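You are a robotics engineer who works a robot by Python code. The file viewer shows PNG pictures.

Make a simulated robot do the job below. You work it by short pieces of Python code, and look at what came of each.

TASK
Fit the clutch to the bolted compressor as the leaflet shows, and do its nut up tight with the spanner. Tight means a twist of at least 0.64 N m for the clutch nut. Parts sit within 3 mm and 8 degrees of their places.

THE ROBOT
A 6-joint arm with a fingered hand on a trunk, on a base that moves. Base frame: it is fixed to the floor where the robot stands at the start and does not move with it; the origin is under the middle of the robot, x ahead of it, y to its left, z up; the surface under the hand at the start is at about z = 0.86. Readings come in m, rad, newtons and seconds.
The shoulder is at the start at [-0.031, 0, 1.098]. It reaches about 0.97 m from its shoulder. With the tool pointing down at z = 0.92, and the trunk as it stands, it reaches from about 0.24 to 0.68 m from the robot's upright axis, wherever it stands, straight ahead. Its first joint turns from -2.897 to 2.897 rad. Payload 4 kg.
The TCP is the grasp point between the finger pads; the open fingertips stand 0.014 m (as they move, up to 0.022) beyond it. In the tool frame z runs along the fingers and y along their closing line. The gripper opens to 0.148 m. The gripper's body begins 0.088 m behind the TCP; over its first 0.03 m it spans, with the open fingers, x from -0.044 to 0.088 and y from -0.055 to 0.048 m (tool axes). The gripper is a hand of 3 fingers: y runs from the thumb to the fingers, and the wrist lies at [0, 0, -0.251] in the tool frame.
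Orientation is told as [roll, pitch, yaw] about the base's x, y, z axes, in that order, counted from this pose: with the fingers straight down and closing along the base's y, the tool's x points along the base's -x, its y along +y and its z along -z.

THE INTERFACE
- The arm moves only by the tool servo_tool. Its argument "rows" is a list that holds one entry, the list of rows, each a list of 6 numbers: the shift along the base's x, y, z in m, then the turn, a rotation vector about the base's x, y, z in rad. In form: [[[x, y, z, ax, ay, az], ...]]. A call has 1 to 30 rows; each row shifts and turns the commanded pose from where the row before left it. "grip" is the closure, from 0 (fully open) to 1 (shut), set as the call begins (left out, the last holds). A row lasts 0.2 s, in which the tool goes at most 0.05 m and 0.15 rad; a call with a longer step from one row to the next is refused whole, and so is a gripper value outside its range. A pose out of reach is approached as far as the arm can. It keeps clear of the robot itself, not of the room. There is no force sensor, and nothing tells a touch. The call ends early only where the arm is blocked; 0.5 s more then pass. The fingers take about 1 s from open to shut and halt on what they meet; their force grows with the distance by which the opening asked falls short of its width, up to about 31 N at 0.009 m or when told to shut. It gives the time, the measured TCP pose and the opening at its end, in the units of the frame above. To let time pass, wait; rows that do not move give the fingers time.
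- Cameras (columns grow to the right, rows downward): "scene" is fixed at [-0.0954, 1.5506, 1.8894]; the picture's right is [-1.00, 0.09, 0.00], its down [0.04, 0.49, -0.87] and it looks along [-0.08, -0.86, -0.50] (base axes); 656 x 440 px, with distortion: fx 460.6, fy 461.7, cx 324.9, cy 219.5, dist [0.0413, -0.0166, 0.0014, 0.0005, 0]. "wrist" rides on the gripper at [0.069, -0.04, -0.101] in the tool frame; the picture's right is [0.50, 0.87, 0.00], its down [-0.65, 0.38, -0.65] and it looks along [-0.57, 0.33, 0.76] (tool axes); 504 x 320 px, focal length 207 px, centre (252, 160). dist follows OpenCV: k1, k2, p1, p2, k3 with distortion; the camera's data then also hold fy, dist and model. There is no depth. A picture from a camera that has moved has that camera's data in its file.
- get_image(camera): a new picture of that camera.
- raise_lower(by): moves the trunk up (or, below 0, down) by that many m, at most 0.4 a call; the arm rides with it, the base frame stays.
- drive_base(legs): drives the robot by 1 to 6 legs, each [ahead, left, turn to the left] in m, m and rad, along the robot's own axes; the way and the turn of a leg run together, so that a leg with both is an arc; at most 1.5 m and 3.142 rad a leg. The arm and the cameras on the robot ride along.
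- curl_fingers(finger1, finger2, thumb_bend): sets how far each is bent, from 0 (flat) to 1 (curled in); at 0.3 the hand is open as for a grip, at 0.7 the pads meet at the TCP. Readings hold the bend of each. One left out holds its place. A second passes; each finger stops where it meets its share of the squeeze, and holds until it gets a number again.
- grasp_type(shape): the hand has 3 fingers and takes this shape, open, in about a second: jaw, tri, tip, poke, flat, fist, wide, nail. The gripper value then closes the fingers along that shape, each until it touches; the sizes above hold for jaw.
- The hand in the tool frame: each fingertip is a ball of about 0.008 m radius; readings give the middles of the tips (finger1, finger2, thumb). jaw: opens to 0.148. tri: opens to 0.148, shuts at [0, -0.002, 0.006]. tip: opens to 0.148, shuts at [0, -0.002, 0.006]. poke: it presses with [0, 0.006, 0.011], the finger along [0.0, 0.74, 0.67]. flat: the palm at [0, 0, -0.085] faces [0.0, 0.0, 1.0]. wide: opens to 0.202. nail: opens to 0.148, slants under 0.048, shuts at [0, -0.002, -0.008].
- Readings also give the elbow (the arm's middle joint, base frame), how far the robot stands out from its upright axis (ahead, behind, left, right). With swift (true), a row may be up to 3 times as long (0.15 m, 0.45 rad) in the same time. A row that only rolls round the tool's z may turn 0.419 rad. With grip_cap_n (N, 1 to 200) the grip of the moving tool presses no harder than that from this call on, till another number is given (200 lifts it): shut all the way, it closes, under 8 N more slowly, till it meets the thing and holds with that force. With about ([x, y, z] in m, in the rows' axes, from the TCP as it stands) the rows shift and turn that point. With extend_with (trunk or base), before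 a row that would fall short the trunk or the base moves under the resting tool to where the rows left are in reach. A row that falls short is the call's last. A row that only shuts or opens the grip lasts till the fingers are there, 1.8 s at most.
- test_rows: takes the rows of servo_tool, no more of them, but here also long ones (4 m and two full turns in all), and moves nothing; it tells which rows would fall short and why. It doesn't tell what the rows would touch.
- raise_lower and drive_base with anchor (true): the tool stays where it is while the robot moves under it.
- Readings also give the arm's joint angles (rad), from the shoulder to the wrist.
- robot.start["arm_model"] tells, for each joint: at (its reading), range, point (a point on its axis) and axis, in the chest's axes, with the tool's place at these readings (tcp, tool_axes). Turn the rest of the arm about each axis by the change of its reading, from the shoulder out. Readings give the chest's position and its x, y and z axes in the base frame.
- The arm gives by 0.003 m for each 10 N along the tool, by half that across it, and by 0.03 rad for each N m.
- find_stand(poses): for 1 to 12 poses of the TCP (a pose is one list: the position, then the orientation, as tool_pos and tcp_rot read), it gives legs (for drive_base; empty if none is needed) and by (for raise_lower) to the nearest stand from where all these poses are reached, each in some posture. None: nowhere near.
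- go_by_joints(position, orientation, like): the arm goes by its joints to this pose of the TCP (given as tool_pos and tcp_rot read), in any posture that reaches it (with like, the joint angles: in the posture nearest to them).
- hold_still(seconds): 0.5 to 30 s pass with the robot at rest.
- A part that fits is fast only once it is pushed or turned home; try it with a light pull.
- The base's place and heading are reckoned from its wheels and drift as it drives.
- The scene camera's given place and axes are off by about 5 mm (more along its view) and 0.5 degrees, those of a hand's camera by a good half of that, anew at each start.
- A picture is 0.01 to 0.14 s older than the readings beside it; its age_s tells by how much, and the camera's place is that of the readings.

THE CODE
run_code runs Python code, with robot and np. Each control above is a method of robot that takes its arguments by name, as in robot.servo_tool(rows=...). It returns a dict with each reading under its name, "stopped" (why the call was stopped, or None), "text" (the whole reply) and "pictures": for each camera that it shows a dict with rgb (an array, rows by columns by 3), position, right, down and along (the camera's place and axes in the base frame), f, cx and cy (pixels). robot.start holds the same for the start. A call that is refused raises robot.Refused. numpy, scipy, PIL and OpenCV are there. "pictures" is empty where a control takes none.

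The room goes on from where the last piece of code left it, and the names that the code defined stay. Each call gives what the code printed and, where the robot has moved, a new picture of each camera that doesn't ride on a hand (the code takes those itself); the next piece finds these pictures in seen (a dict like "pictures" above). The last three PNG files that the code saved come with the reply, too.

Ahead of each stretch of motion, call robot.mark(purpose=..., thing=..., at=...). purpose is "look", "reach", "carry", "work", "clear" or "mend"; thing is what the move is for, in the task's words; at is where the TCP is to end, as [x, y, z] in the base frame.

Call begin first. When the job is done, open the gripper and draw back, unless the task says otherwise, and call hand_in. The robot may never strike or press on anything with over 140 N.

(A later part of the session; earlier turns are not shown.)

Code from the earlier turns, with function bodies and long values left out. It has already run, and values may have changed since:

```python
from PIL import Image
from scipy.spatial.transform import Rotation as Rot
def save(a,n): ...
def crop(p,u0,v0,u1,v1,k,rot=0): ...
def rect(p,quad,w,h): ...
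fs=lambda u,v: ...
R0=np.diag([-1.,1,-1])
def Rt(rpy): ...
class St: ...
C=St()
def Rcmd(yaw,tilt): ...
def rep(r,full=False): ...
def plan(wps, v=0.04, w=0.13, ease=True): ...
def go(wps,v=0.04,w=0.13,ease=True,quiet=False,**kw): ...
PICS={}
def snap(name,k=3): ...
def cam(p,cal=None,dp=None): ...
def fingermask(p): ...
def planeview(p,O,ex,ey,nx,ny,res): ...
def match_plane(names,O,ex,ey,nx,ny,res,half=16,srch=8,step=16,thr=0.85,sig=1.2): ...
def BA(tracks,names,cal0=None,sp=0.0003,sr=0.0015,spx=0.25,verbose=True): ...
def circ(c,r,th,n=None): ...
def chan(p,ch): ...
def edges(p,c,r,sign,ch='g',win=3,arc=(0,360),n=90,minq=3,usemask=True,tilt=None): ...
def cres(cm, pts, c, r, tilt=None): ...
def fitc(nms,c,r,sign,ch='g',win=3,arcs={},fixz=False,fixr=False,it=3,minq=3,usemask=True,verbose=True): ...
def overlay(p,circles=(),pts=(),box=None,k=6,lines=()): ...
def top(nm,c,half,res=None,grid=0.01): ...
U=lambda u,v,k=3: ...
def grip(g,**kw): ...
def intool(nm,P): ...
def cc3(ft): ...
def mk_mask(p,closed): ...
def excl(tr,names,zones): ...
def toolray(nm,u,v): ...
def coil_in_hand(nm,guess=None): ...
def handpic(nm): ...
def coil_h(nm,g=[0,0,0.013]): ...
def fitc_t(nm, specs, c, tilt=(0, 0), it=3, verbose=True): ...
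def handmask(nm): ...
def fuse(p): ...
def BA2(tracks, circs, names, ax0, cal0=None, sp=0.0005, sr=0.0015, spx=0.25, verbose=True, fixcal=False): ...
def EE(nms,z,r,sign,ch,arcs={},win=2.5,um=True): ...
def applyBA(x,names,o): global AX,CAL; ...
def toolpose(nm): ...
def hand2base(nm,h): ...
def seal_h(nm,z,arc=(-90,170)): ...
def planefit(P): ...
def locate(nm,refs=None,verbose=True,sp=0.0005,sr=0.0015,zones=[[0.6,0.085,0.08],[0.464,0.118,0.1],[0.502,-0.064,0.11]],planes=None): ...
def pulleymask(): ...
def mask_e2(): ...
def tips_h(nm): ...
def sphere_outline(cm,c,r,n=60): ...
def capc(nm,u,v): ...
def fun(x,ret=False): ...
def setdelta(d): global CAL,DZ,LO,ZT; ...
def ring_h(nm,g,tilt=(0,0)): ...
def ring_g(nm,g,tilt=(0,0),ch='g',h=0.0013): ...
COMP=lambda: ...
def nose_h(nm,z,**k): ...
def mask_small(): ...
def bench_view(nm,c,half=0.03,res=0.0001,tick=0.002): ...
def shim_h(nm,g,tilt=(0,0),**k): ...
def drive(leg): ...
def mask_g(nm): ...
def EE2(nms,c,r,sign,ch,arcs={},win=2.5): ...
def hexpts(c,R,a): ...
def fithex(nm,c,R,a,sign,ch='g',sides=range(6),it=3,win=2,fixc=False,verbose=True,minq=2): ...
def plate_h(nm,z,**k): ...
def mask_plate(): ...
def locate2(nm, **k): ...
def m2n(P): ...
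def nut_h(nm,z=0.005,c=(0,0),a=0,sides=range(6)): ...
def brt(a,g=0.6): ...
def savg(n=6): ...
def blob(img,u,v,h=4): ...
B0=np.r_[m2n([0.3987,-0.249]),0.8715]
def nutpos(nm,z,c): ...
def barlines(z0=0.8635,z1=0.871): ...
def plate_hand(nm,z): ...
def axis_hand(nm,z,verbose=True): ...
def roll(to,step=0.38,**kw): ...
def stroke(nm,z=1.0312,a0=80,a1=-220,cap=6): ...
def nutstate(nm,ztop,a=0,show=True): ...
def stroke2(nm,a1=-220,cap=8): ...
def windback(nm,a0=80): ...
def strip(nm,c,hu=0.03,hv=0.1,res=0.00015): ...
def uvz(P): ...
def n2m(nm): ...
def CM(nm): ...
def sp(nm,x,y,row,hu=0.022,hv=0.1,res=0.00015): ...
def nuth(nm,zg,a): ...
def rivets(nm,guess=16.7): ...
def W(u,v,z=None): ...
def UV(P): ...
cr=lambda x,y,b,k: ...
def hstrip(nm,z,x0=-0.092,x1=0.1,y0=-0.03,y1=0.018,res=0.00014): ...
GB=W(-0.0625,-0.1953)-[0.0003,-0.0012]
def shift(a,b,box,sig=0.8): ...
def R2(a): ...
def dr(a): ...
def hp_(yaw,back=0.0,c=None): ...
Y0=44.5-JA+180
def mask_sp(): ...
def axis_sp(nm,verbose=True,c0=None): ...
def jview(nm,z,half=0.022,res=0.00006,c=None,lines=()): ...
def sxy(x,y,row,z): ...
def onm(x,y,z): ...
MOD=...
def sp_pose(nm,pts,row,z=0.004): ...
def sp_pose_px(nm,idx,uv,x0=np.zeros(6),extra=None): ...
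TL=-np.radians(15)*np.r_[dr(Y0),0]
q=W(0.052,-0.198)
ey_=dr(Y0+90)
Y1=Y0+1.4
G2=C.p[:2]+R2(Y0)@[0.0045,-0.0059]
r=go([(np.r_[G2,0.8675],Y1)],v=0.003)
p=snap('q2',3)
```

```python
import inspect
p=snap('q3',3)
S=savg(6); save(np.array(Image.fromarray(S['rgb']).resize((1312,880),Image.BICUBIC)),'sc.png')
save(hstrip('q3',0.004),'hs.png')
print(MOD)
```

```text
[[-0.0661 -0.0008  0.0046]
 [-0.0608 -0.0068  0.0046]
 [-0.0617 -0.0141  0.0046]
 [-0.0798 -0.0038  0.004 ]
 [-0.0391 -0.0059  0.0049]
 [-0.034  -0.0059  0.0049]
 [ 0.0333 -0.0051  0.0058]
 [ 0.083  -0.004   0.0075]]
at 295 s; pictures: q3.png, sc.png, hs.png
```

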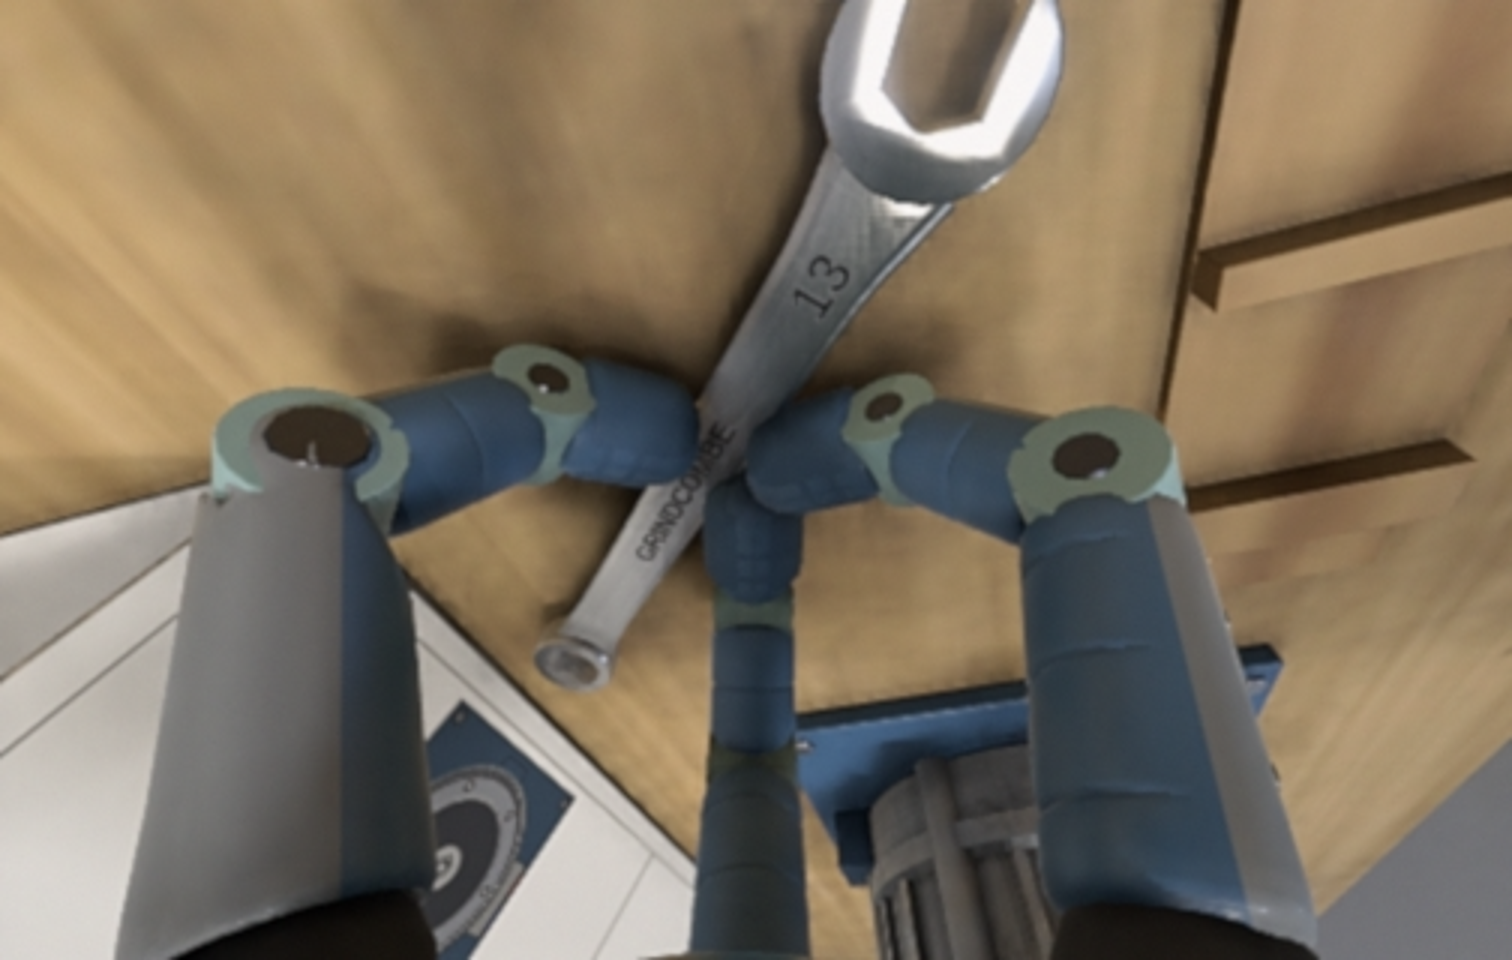

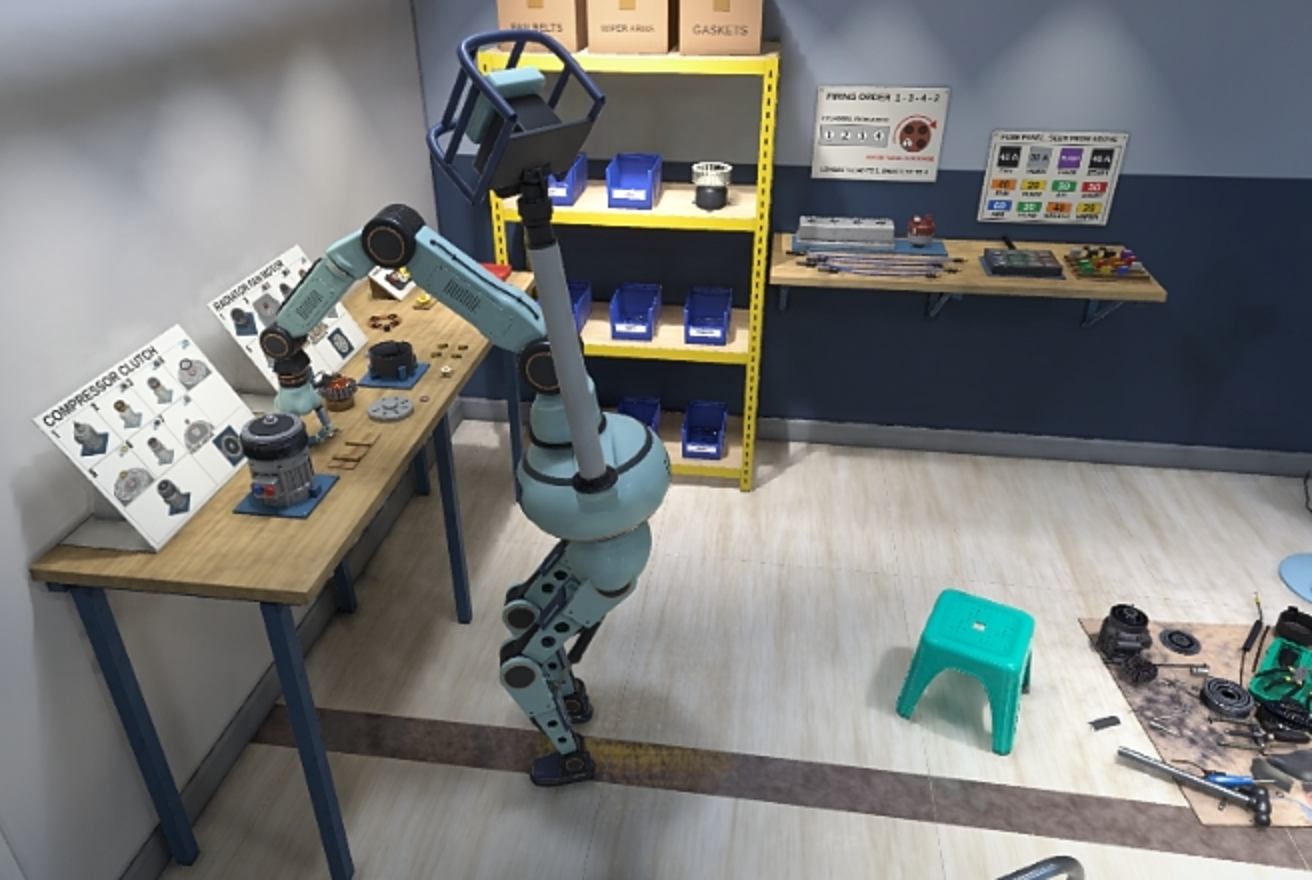

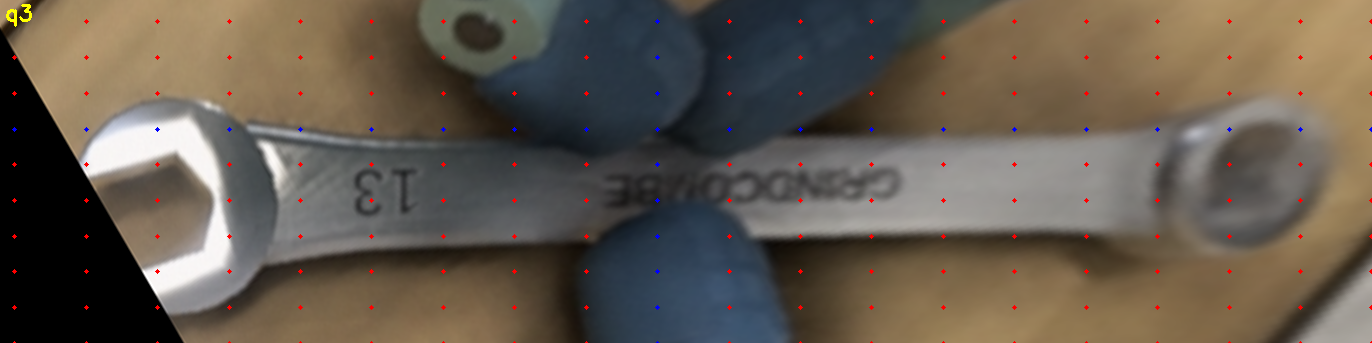

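```python
robot.mark(purpose='mend',thing='spanner',at=[float(GB[0]),float(GB[1]),0.8715])
p0=C.p.copy()
go([(np.r_[p0[:2],0.880],30.7),(np.r_[p0[:2]*0.85+GB*0.15,0.887],24),(np.r_[p0[:2]*0.12+GB*0.88,0.887],-9),(np.r_[GB,0.879],-13.4)],v=0.012,w=0.07)
p=snap('r0',3)
save(hstrip('r0',0.004),'hs.png')
p['mask']=PICS['l0']['mask']
T,Rw=locate2('r0'); print(T,Rot.from_matrix(Rw@R0).as_euler('xyz',True))
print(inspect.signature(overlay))
```

```text
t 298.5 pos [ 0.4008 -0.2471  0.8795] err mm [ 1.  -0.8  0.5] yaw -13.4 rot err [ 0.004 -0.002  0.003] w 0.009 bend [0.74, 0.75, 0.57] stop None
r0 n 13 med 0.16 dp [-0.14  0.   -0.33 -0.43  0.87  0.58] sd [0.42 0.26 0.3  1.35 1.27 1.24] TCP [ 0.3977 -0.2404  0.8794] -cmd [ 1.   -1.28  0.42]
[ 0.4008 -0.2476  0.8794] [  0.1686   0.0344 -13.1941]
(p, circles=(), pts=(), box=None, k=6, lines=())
at 298 s; pictures: scene, r0.png, hs.png
```

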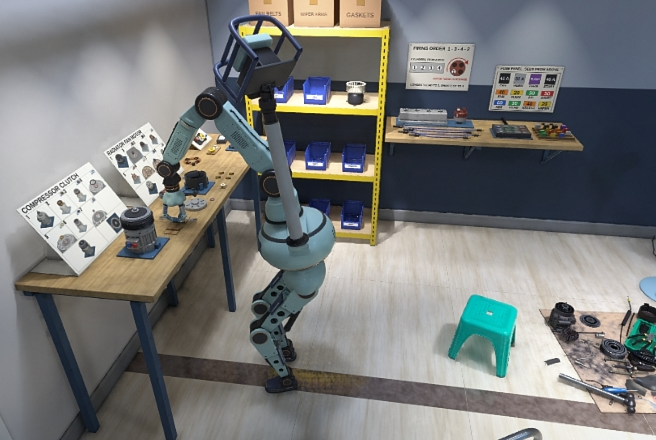

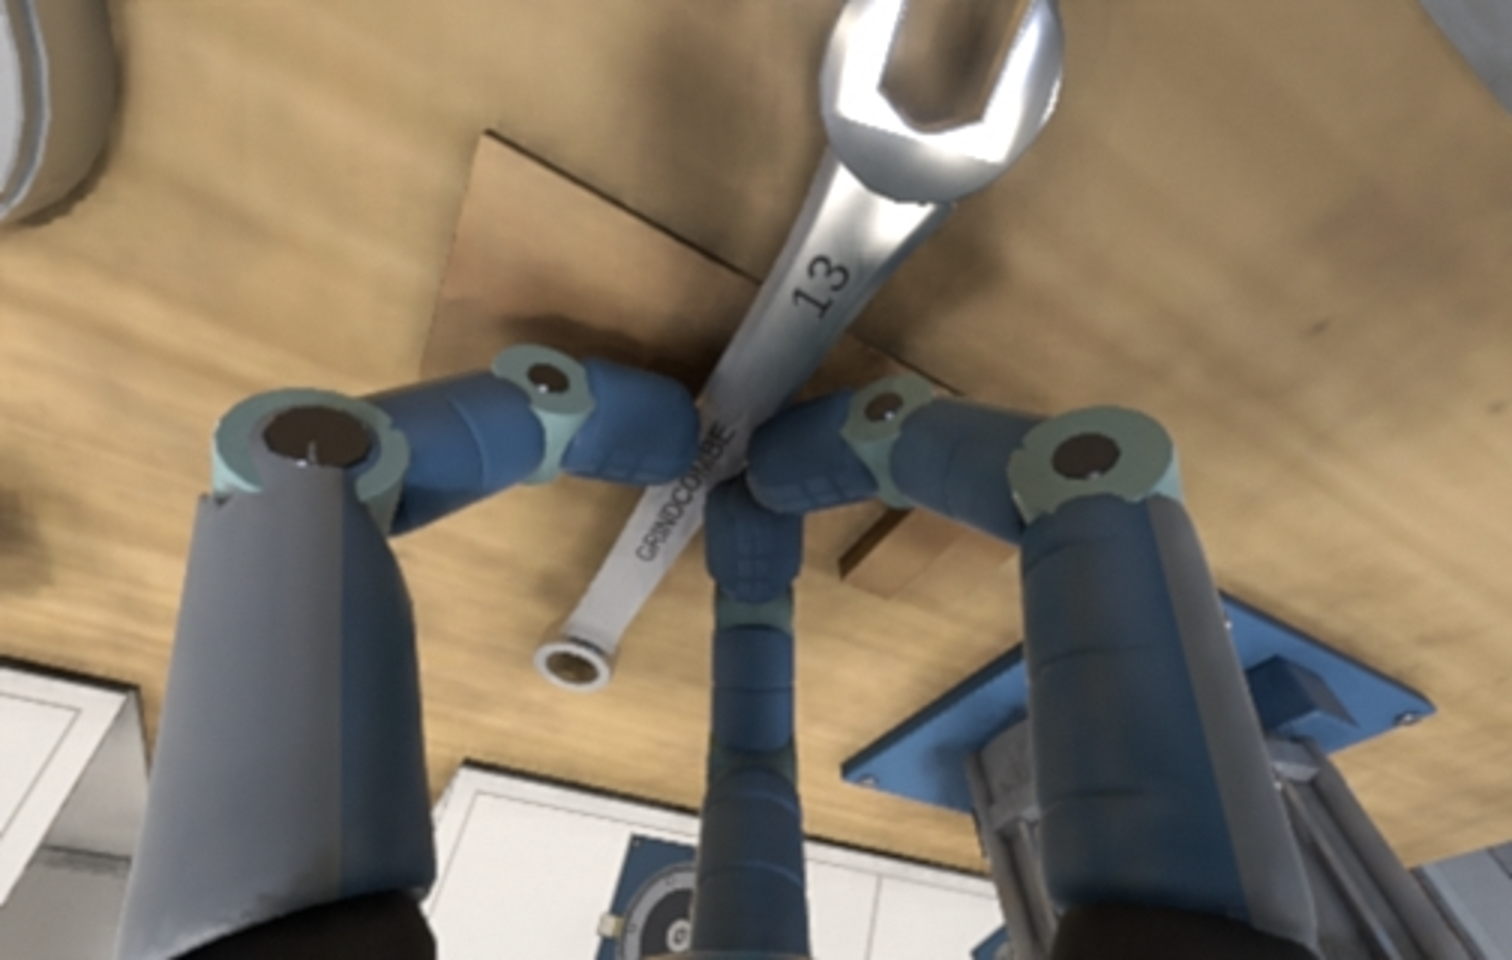

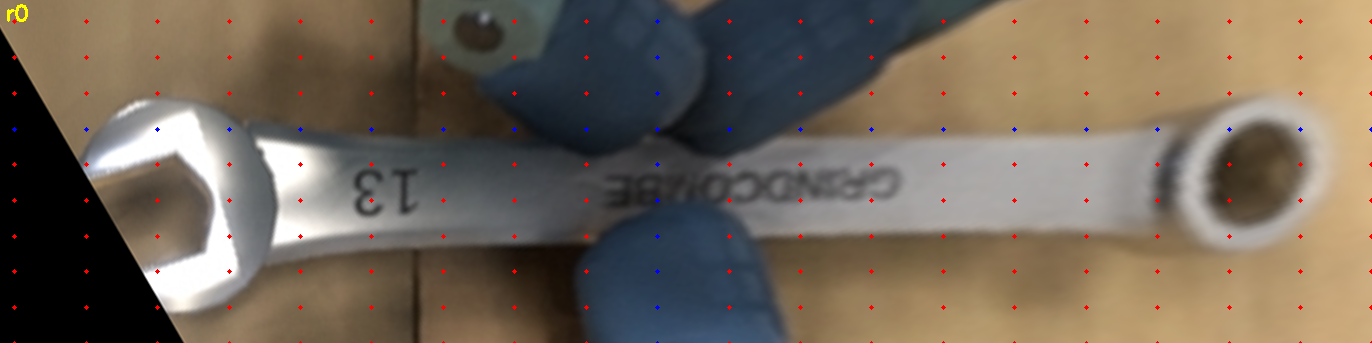

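```python
o=overlay(PICS['r0'],lines=barlines(),box=(120,20,380,260),k=5); save(o,'ov.png')
print(UV(np.array(T)),UV(B0))
hb=(Rw@R0).T@(np.array([np.r_[q[:2],0.871] for q in barlines()[0]])-T).T; print(np.round(hb.T*1e3,1))
print([k for k in PICS if not k.startswith('H')][-40:])
```

```text
[-0.0618 -0.1952  0.8794] [-0.0597 -0.2031  0.8715]
[[-24.9 -12.5  -8.4]
 [ 29.6 -12.2  -8.4]
 [ 29.6  -4.2  -8.4]
 [-24.9  -4.5  -8.4]
 [-24.9 -12.5  -8.4]]
['m5', 'n1o', 'n1', 'n2o', 'n2', 'n3o', 'n3', 'n4o', 'n4', 'n5o', 'n5', 'n6o', 'n7a', 'n7b', 'n7', 'o0', 'o1', 'o2', 'o3', 'o4', 'o5', 'o6', 'o7', 'o8', 'o9', 'o10', 'o11', 'p0', 'p1', 'p2', 'p3', 'p4', 'p5', 'p6', 'p7', 'q0', 'q1', 'q2', 'q3', 'r0']
at 298 s; pictures: ov.png
```

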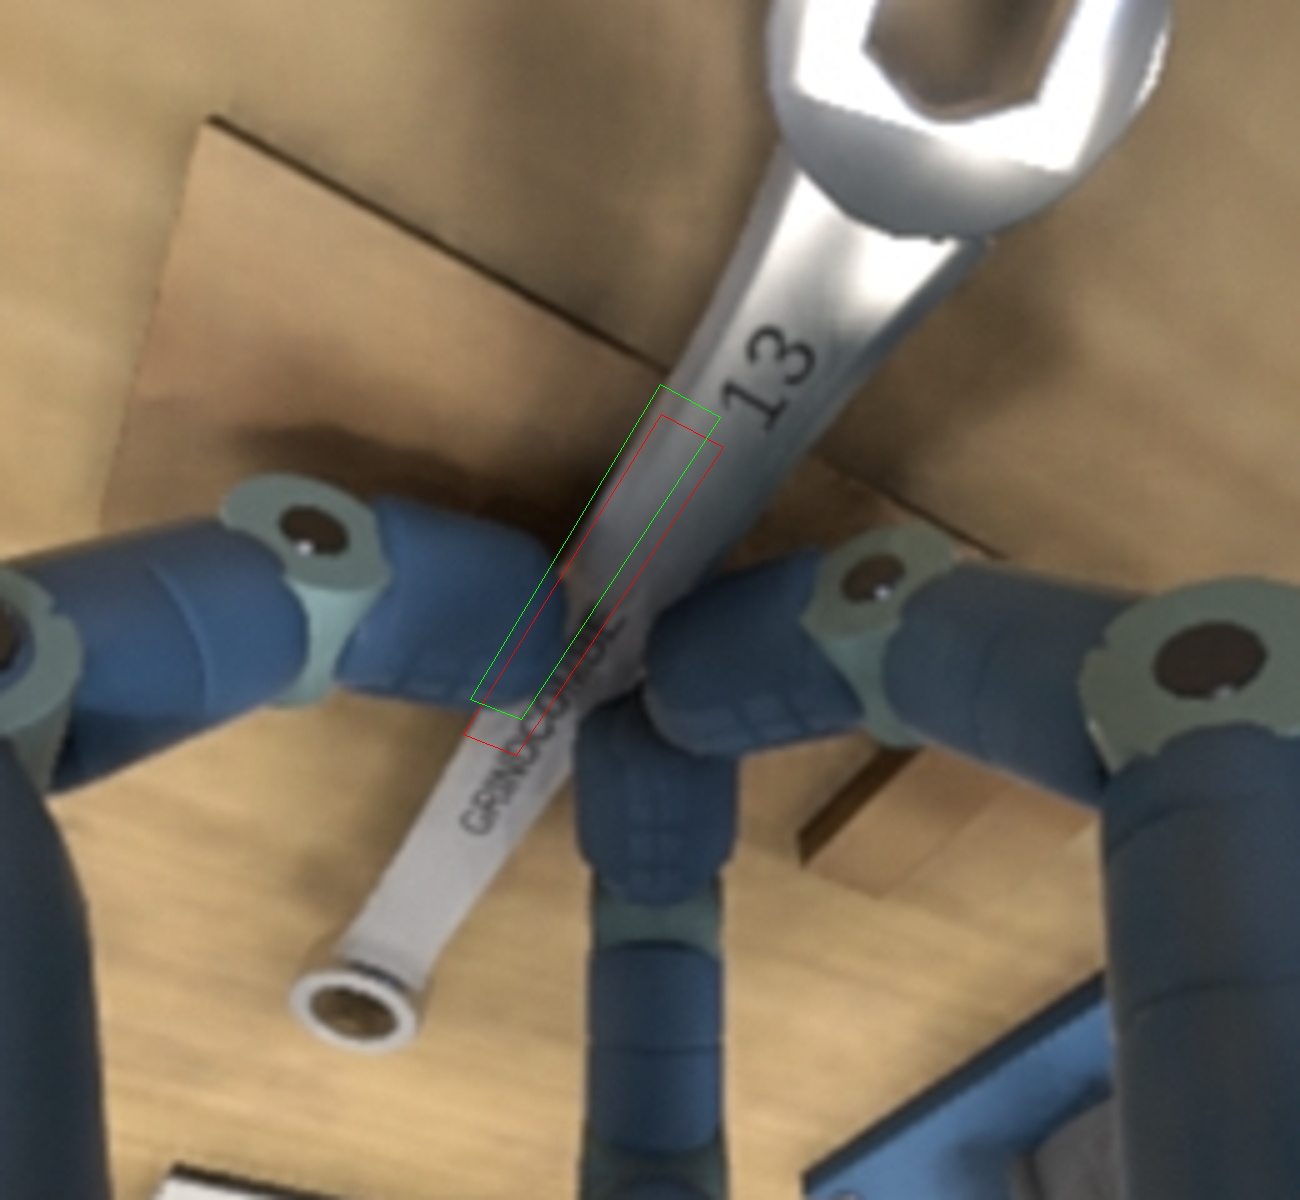

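```python
go([(np.r_[GB+[0,0.0003],0.8712],-13.4)],v=0.004)
p=snap('r1',0)
grip(0.86); grip(0.77); r=robot.hold_still(seconds=0.5); rep(r)
p=snap('r2',3)
save(np.vstack([hstrip('r0',0.004),hstrip('r1',0.004),hstrip('r2',0.004)]),'hs.png')
```

```text
t 299.2 pos [ 0.4001 -0.2468  0.8725] err mm [ 0.3 -0.8  1.3] yaw -13.4 rot err [ 0.004 -0.001  0.003] w 0.0099 bend [0.74, 0.75, 0.57] stop None
t 300.1 pos [ 0.4    -0.2469  0.8724] err mm [ 0.2 -0.9  1.2] yaw -13.4 rot err [ 0.004 -0.002  0.003] w 0.0207 bend [0.69, 0.7, 0.57] stop None
[[0.0175, 0.01, -0.0079], [-0.0154, 0.0087, -0.0079], [-0.0002, -0.0193, -0.0077]]
t 300.9 pos [ 0.4001 -0.2467  0.8721] err mm [ 0.3 -0.7  0.9] yaw -13.4 rot err [ 0.004 -0.001  0.003] w 0.0329 bend [0.65, 0.65, 0.53] stop None
[[0.0206, 0.0119, -0.0076], [-0.0221, 0.0119, -0.0083], [0.0006, -0.0265, -0.0082]]
t 301.4 pos [ 0.4001 -0.2468  0.8722] err mm [ 0.3 -0.8  1. ] yaw -13.4 rot err [ 0.004 -0.002  0.003] w 0.0334 bend [0.65, 0.65, 0.54] stop None
at 301 s; pictures: scene, r2.png, hs.png
```

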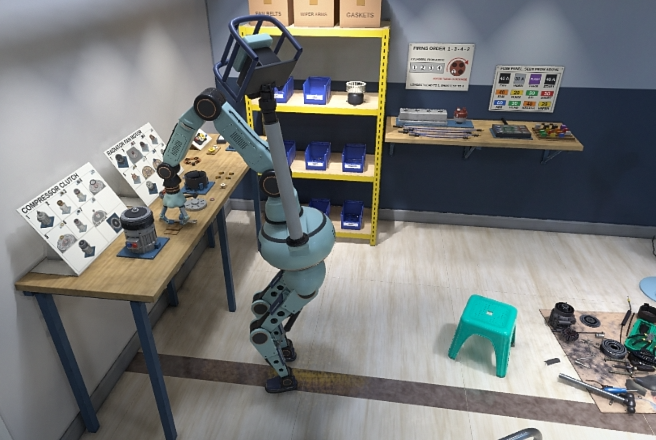

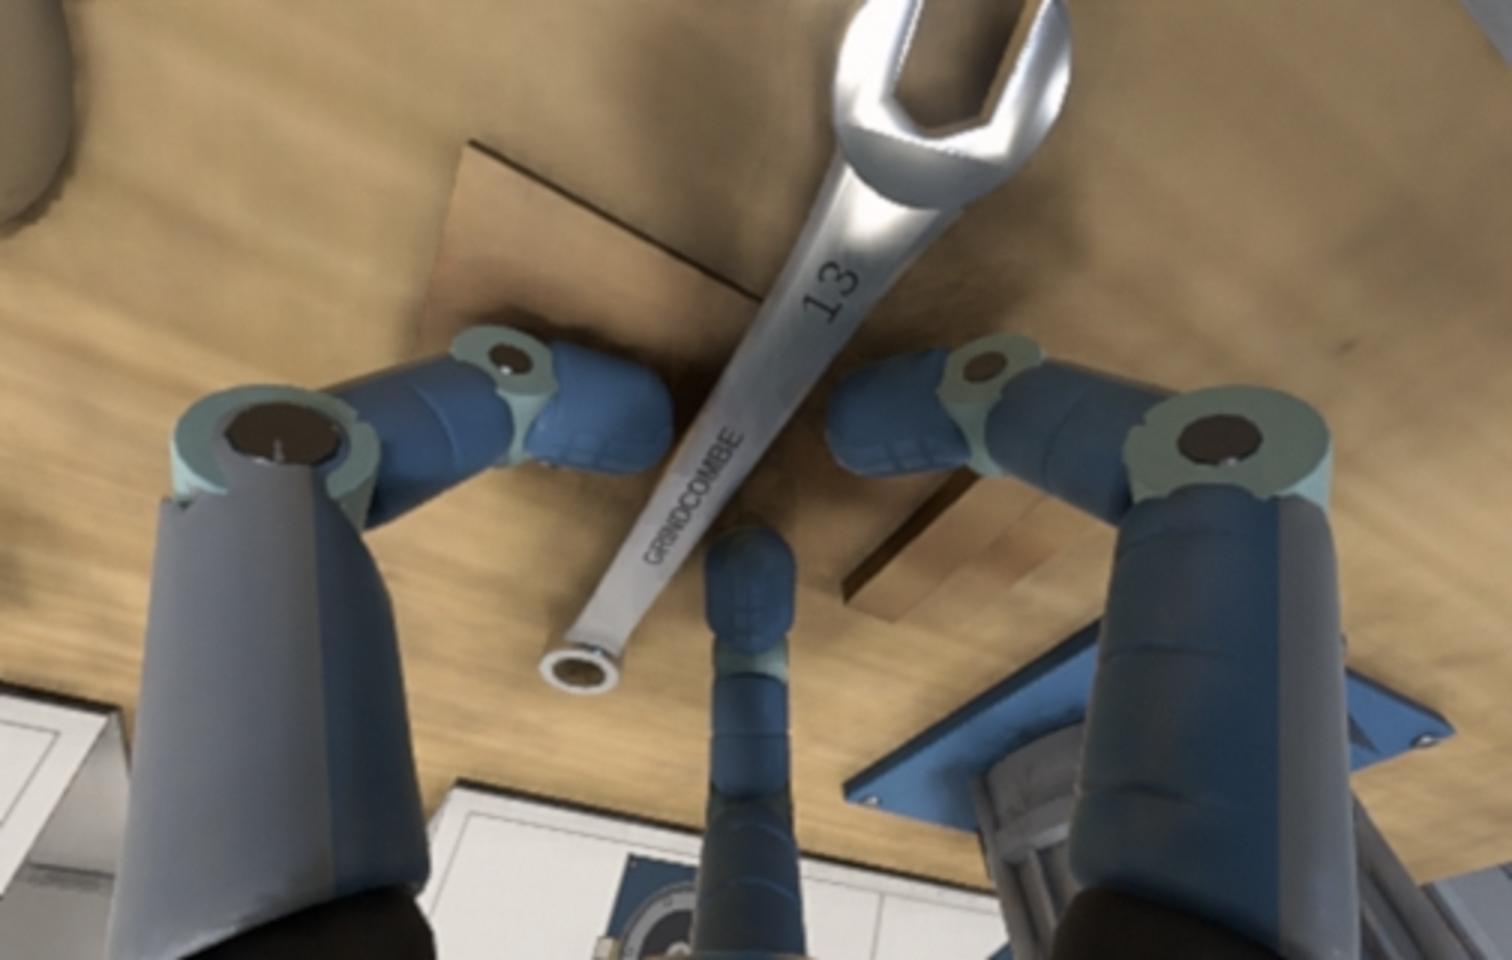

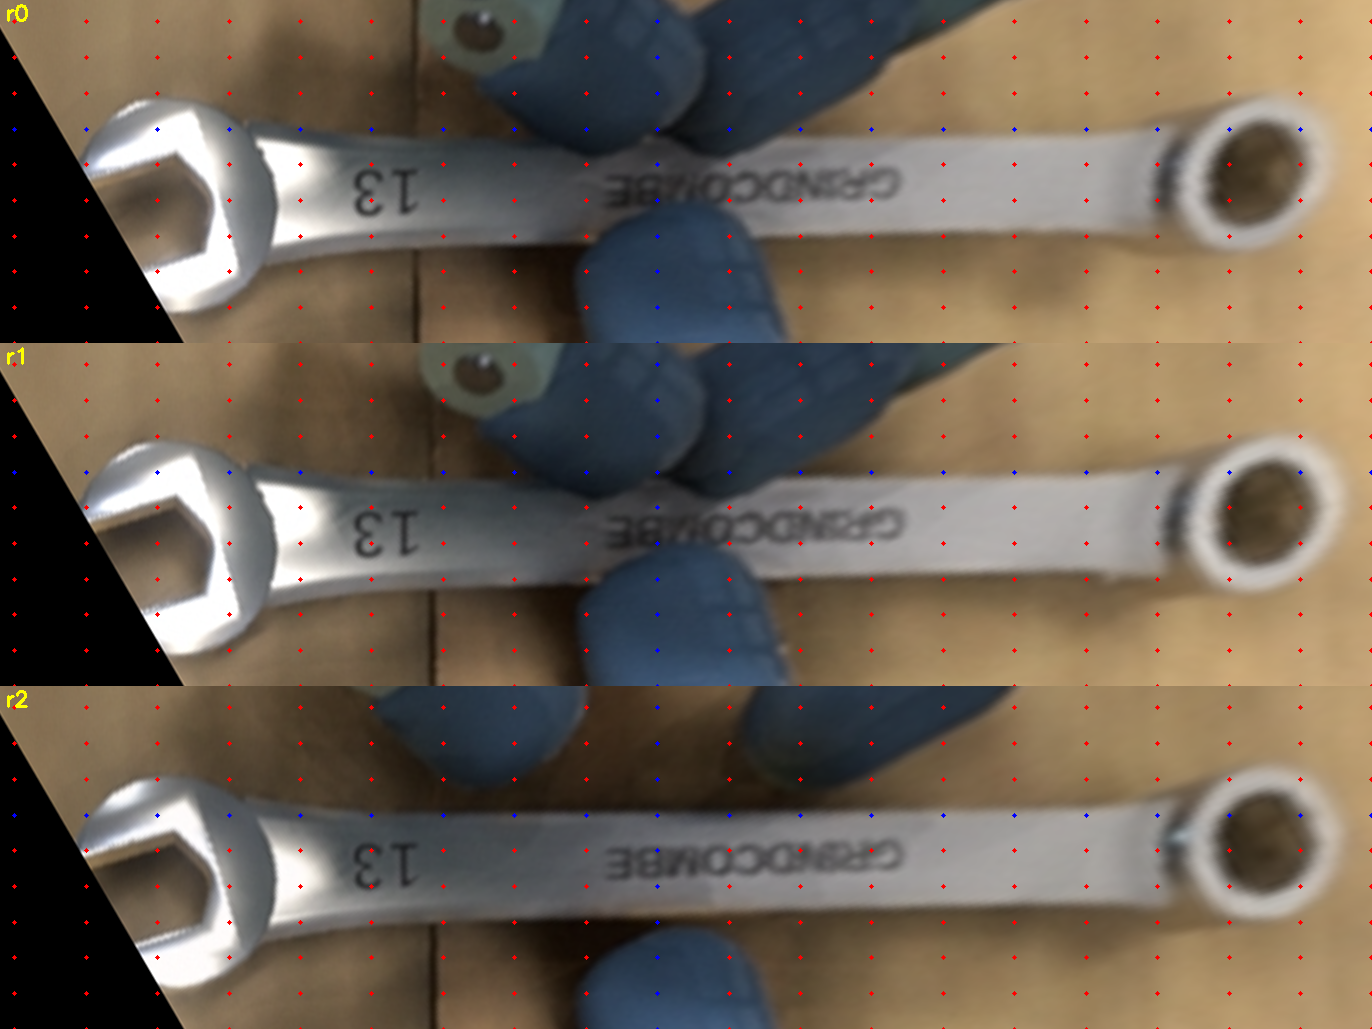

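```python
g2=C.p[:2]+R2(-13.4)@np.array([-0.007,-0.001])
go([(np.r_[g2,0.8645],-12.8)],v=0.004)
r=robot.hold_still(seconds=0.5); rep(r)
p=snap('r3',3); p['mask']=PICS['l0']['mask']; T,Rw=locate2('r3'); print(T)
save(np.vstack([hstrip('r2',0.0035),hstrip('r3',0.0035+0.8722-r['tool_pos'][2])]),'hs.png')
```

```text
t 302.3 pos [ 0.3915 -0.247   0.8647] err mm [-1.3 -1.7  0.2] yaw -12.8 rot err [0.003 0.    0.001] w 0.0334 bend [0.65, 0.65, 0.54] stop None
t 302.8 pos [ 0.3917 -0.247   0.8648] err mm [-1.1 -1.7  0.3] yaw -12.8 rot err [0.003 0.    0.001] w 0.0334 bend [0.65, 0.65, 0.54] stop None
r3 n 9 med 0.17 dp [ 0.21  0.27  0.52 -0.12 -0.9   0.49] sd [0.46 0.26 0.3  1.48 1.33 1.33] TCP [ 0.3889 -0.2399  0.8657] -cmd [-0.72 -1.72  1.19]
[ 0.3921 -0.247   0.8657]
at 303 s; pictures: scene, r3.png, hs.png
```

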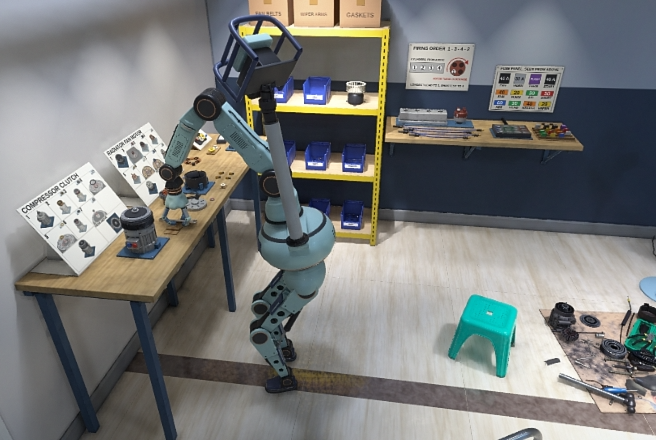

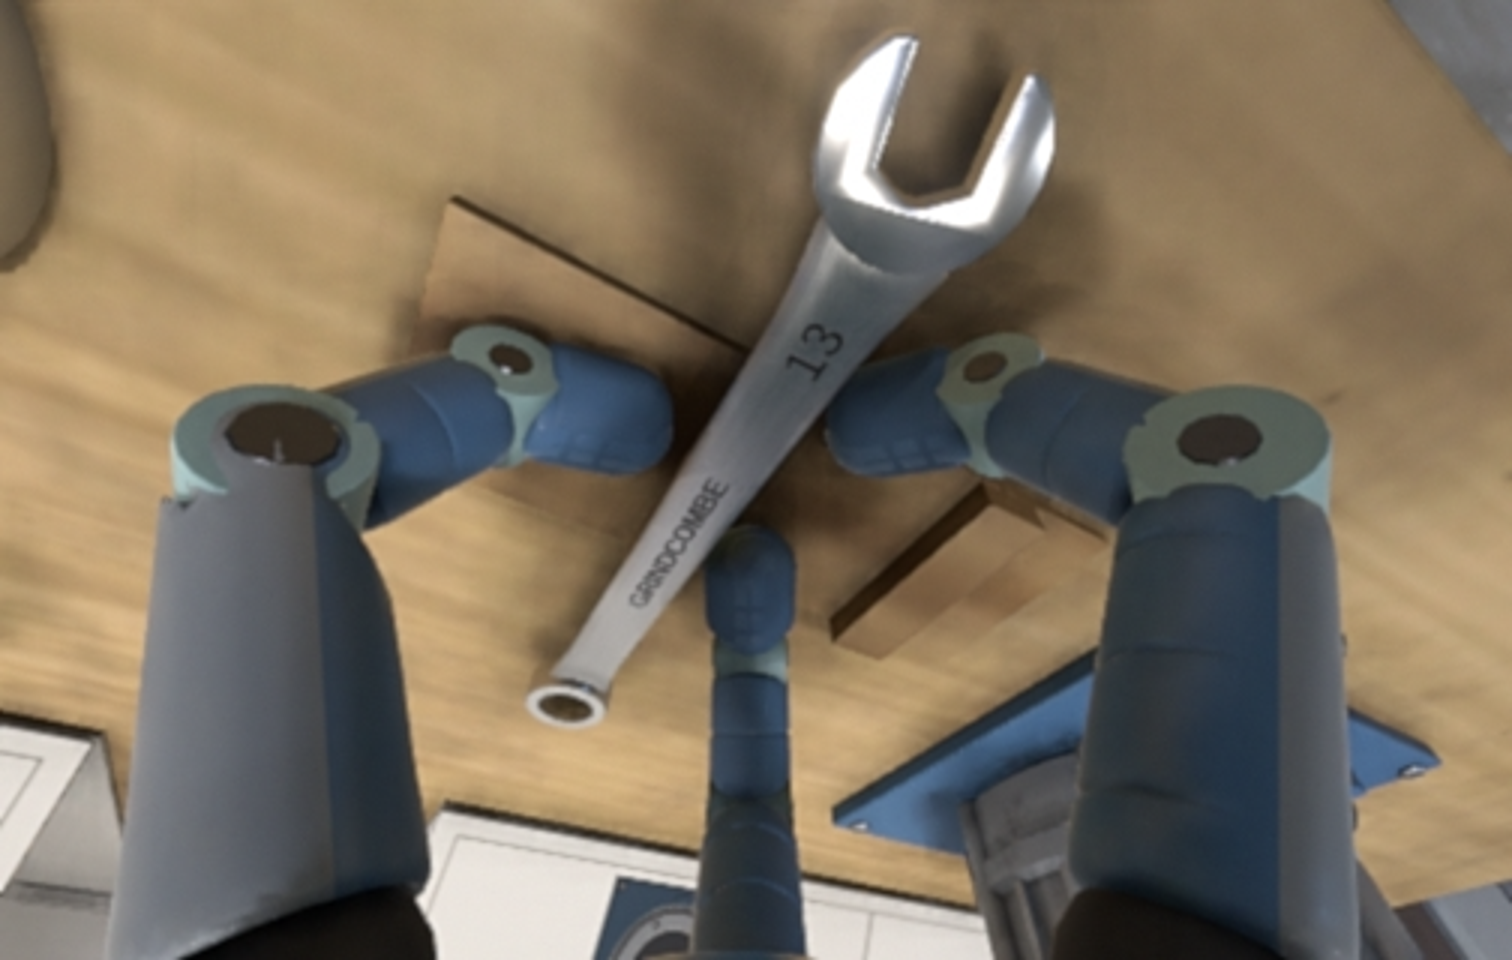

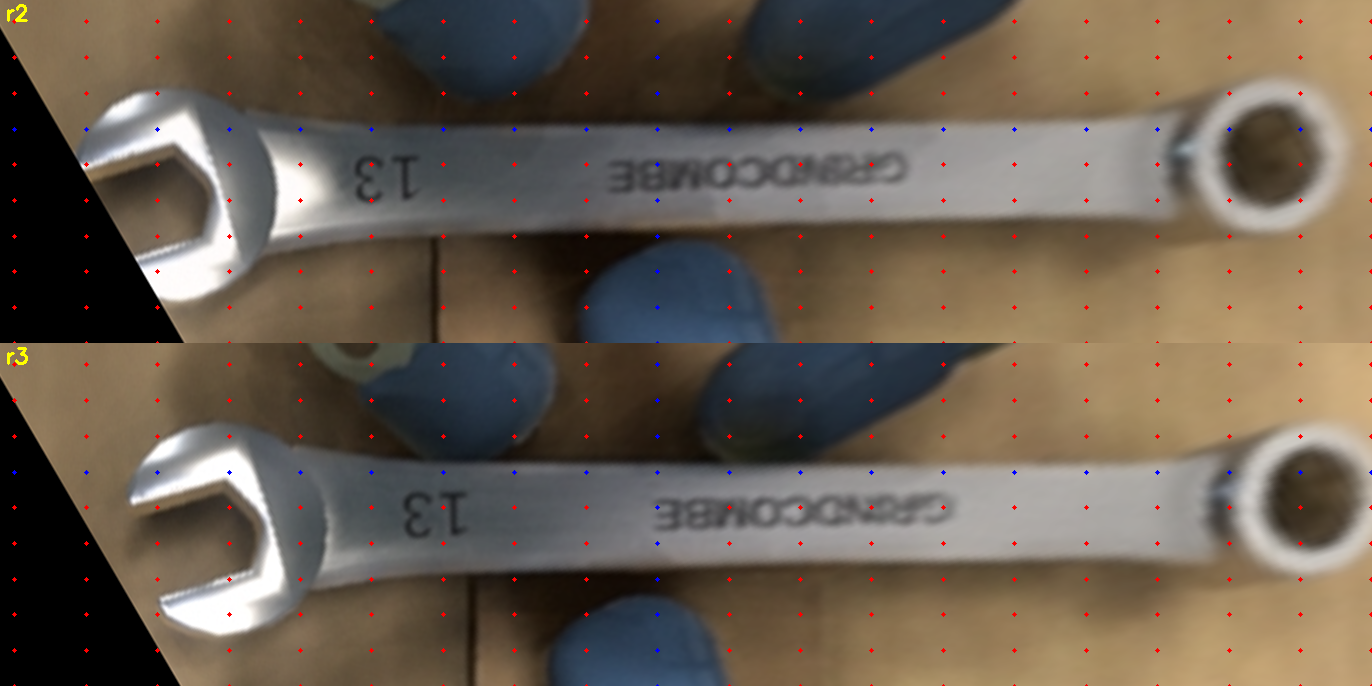

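```python
grip(0.92,grip_cap_n=7); r=robot.hold_still(seconds=0.6); rep(r); print(r['fingertips'])
p=snap('r4',3)
save(np.vstack([hstrip('r3',0.0105),hstrip('r4',0.0105)]),'hs.png')
```

```text
t 304.3 pos [ 0.3917 -0.247   0.8648] err mm [-1.1 -1.7  0.3] yaw -12.8 rot err [0.003 0.    0.001] w 0.0162 bend [0.74, 0.74, 0.57] stop None
[[0.0086, 0.0068, -0.0097], [-0.0088, 0.0073, -0.0105], [-0.0002, -0.0175, -0.0085]]
t 304.9 pos [ 0.3918 -0.247   0.8647] err mm [-1.  -1.7  0.2] yaw -12.8 rot err [0.003 0.    0.001] w 0.0153 bend [0.74, 0.74, 0.57] stop None
[[0.0086, 0.0068, -0.0097], [-0.0079, 0.007, -0.0101], [-0.0002, -0.0175, -0.0085]]
at 305 s; pictures: scene, r4.png, hs.png
```

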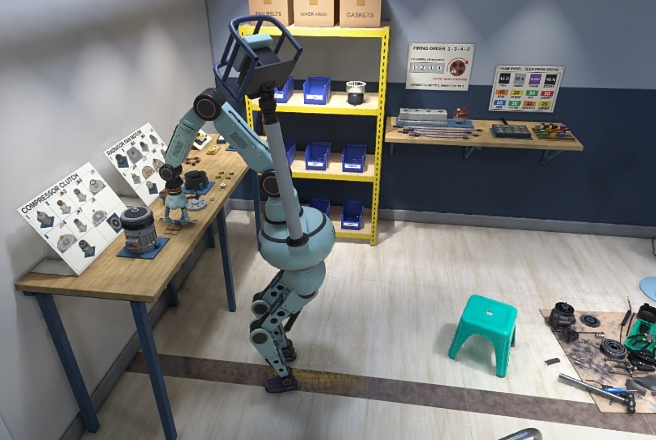

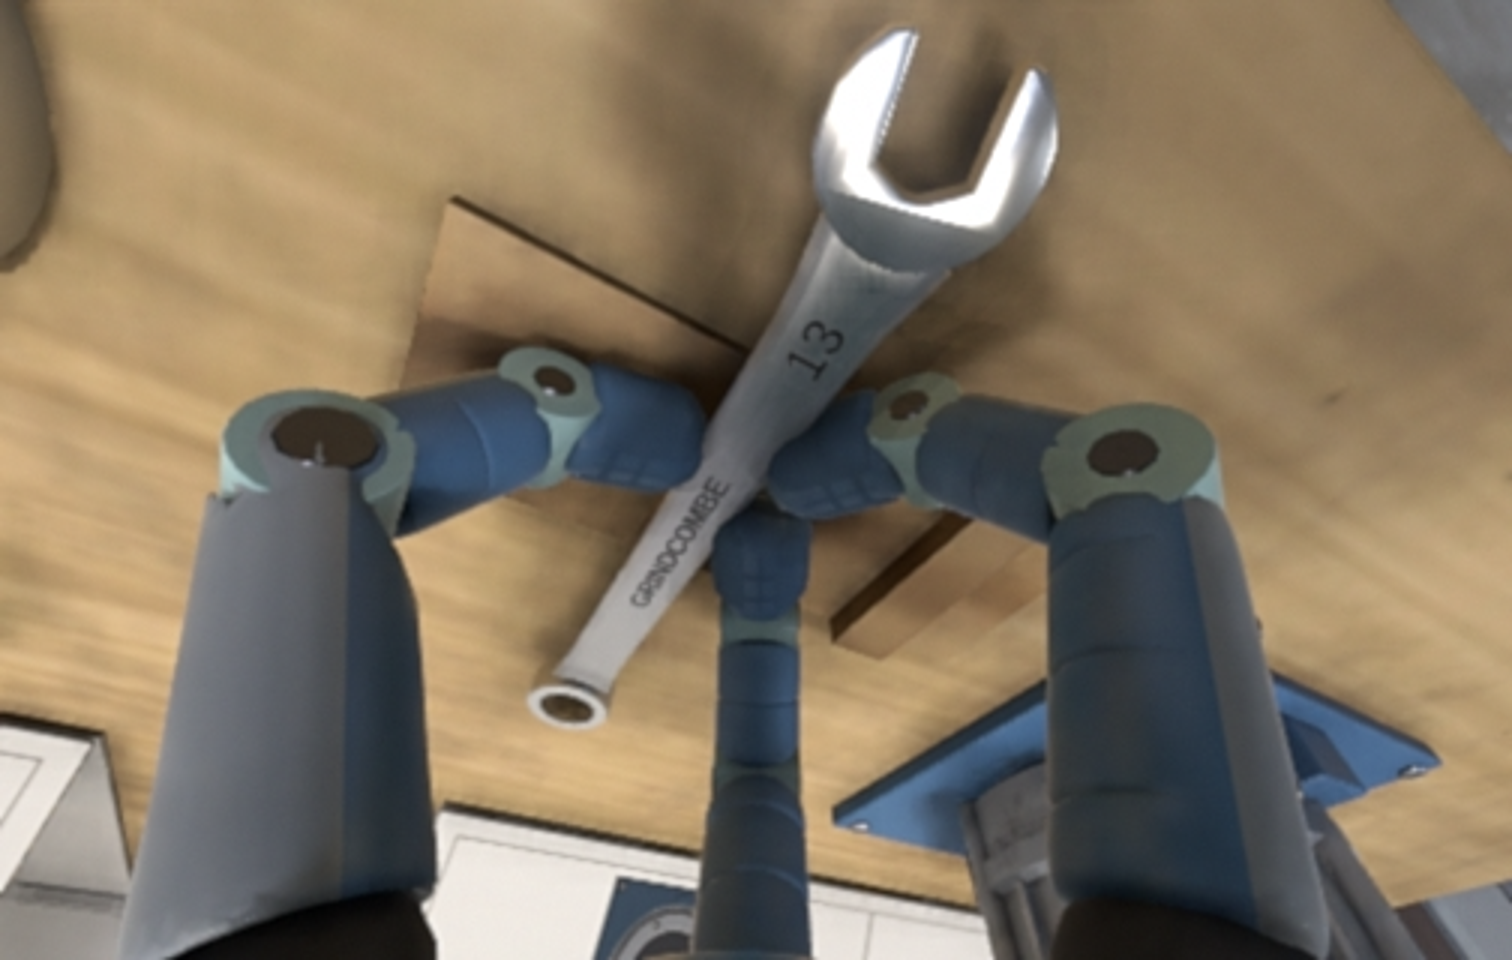

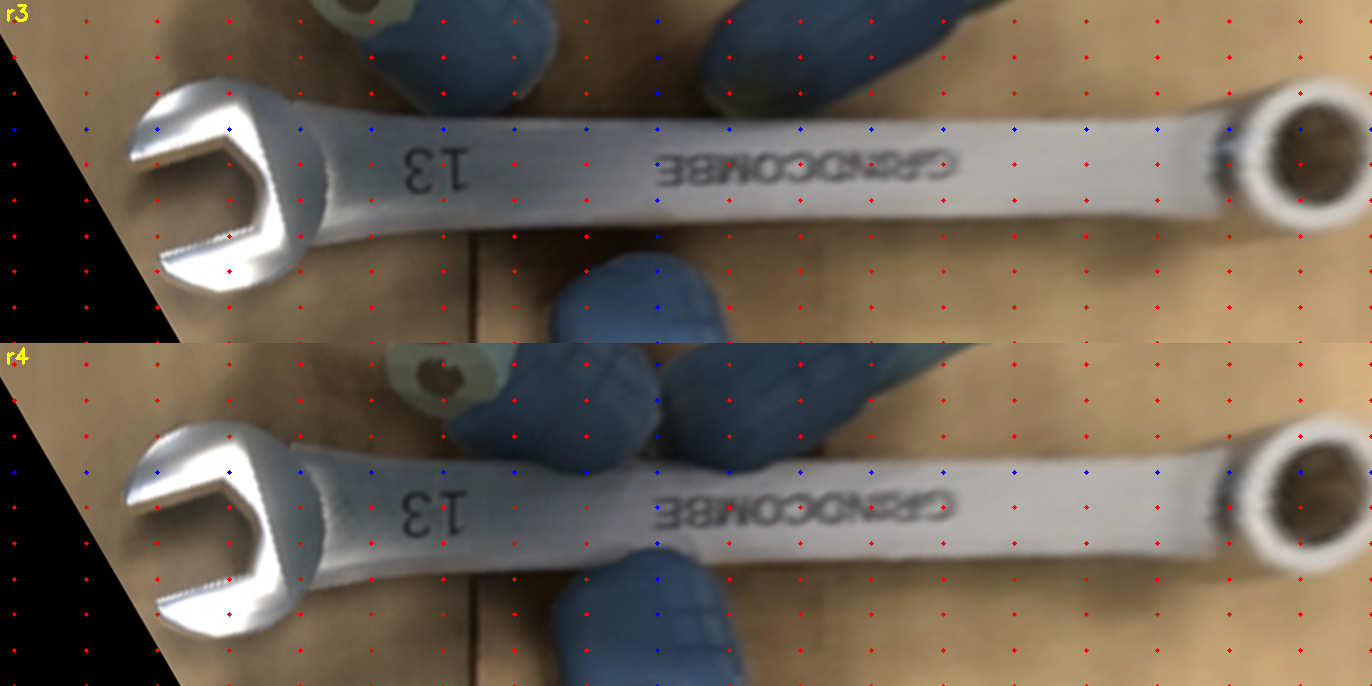

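```python
robot.mark(purpose='carry',thing='spanner',at=[float(C.p[0]),float(C.p[1]),0.876])
r=go([(np.r_[C.p[:2],0.876],-12.8)],v=0.004); print(r['fingertips'])
p=snap('r5',0)
import time; time.sleep(2.0)
p=snap('r6',3)
save(np.vstack([hstrip('r4',0.0105),hstrip('r5',0.0105),hstrip('r6',0.0105)]),'hs.png')
BXS={'jaw':(275,15,350,85),'13':(255,100,290,135),'ring':(172,222,207,247),'txt':(208,162,240,205)}
for a,b in(('r4','r5'),('r5','r6')): print({k:shift(a,b,v) for k,v in BXS.items()})
```

```text
t 306.2 pos [ 0.3909 -0.2463  0.8759] err mm [-1.9 -1.  -0.1] yaw -12.8 rot err [0.003 0.    0.001] w 0.0152 bend [0.74, 0.74, 0.57] stop None
[[0.0084, 0.0076, -0.0105], [-0.0079, 0.007, -0.0101], [-0.0002, -0.0175, -0.0085]]
{'jaw': array([0.16, 0.31, 0.97]), '13': array([-0.17,  0.37,  0.98]), 'ring': array([ 0.8 , -1.77,  0.98]), 'txt': array([ 0.41, -1.15,  0.95])}
{'jaw': array([-0.01, -0.02,  1.  ]), '13': array([-0.01, -0.02,  1.  ]), 'ring': array([ 0.  , -0.01,  1.  ]), 'txt': array([ 0.01, -0.02,  1.  ])}
at 306 s; pictures: scene, r6.png, hs.png
```

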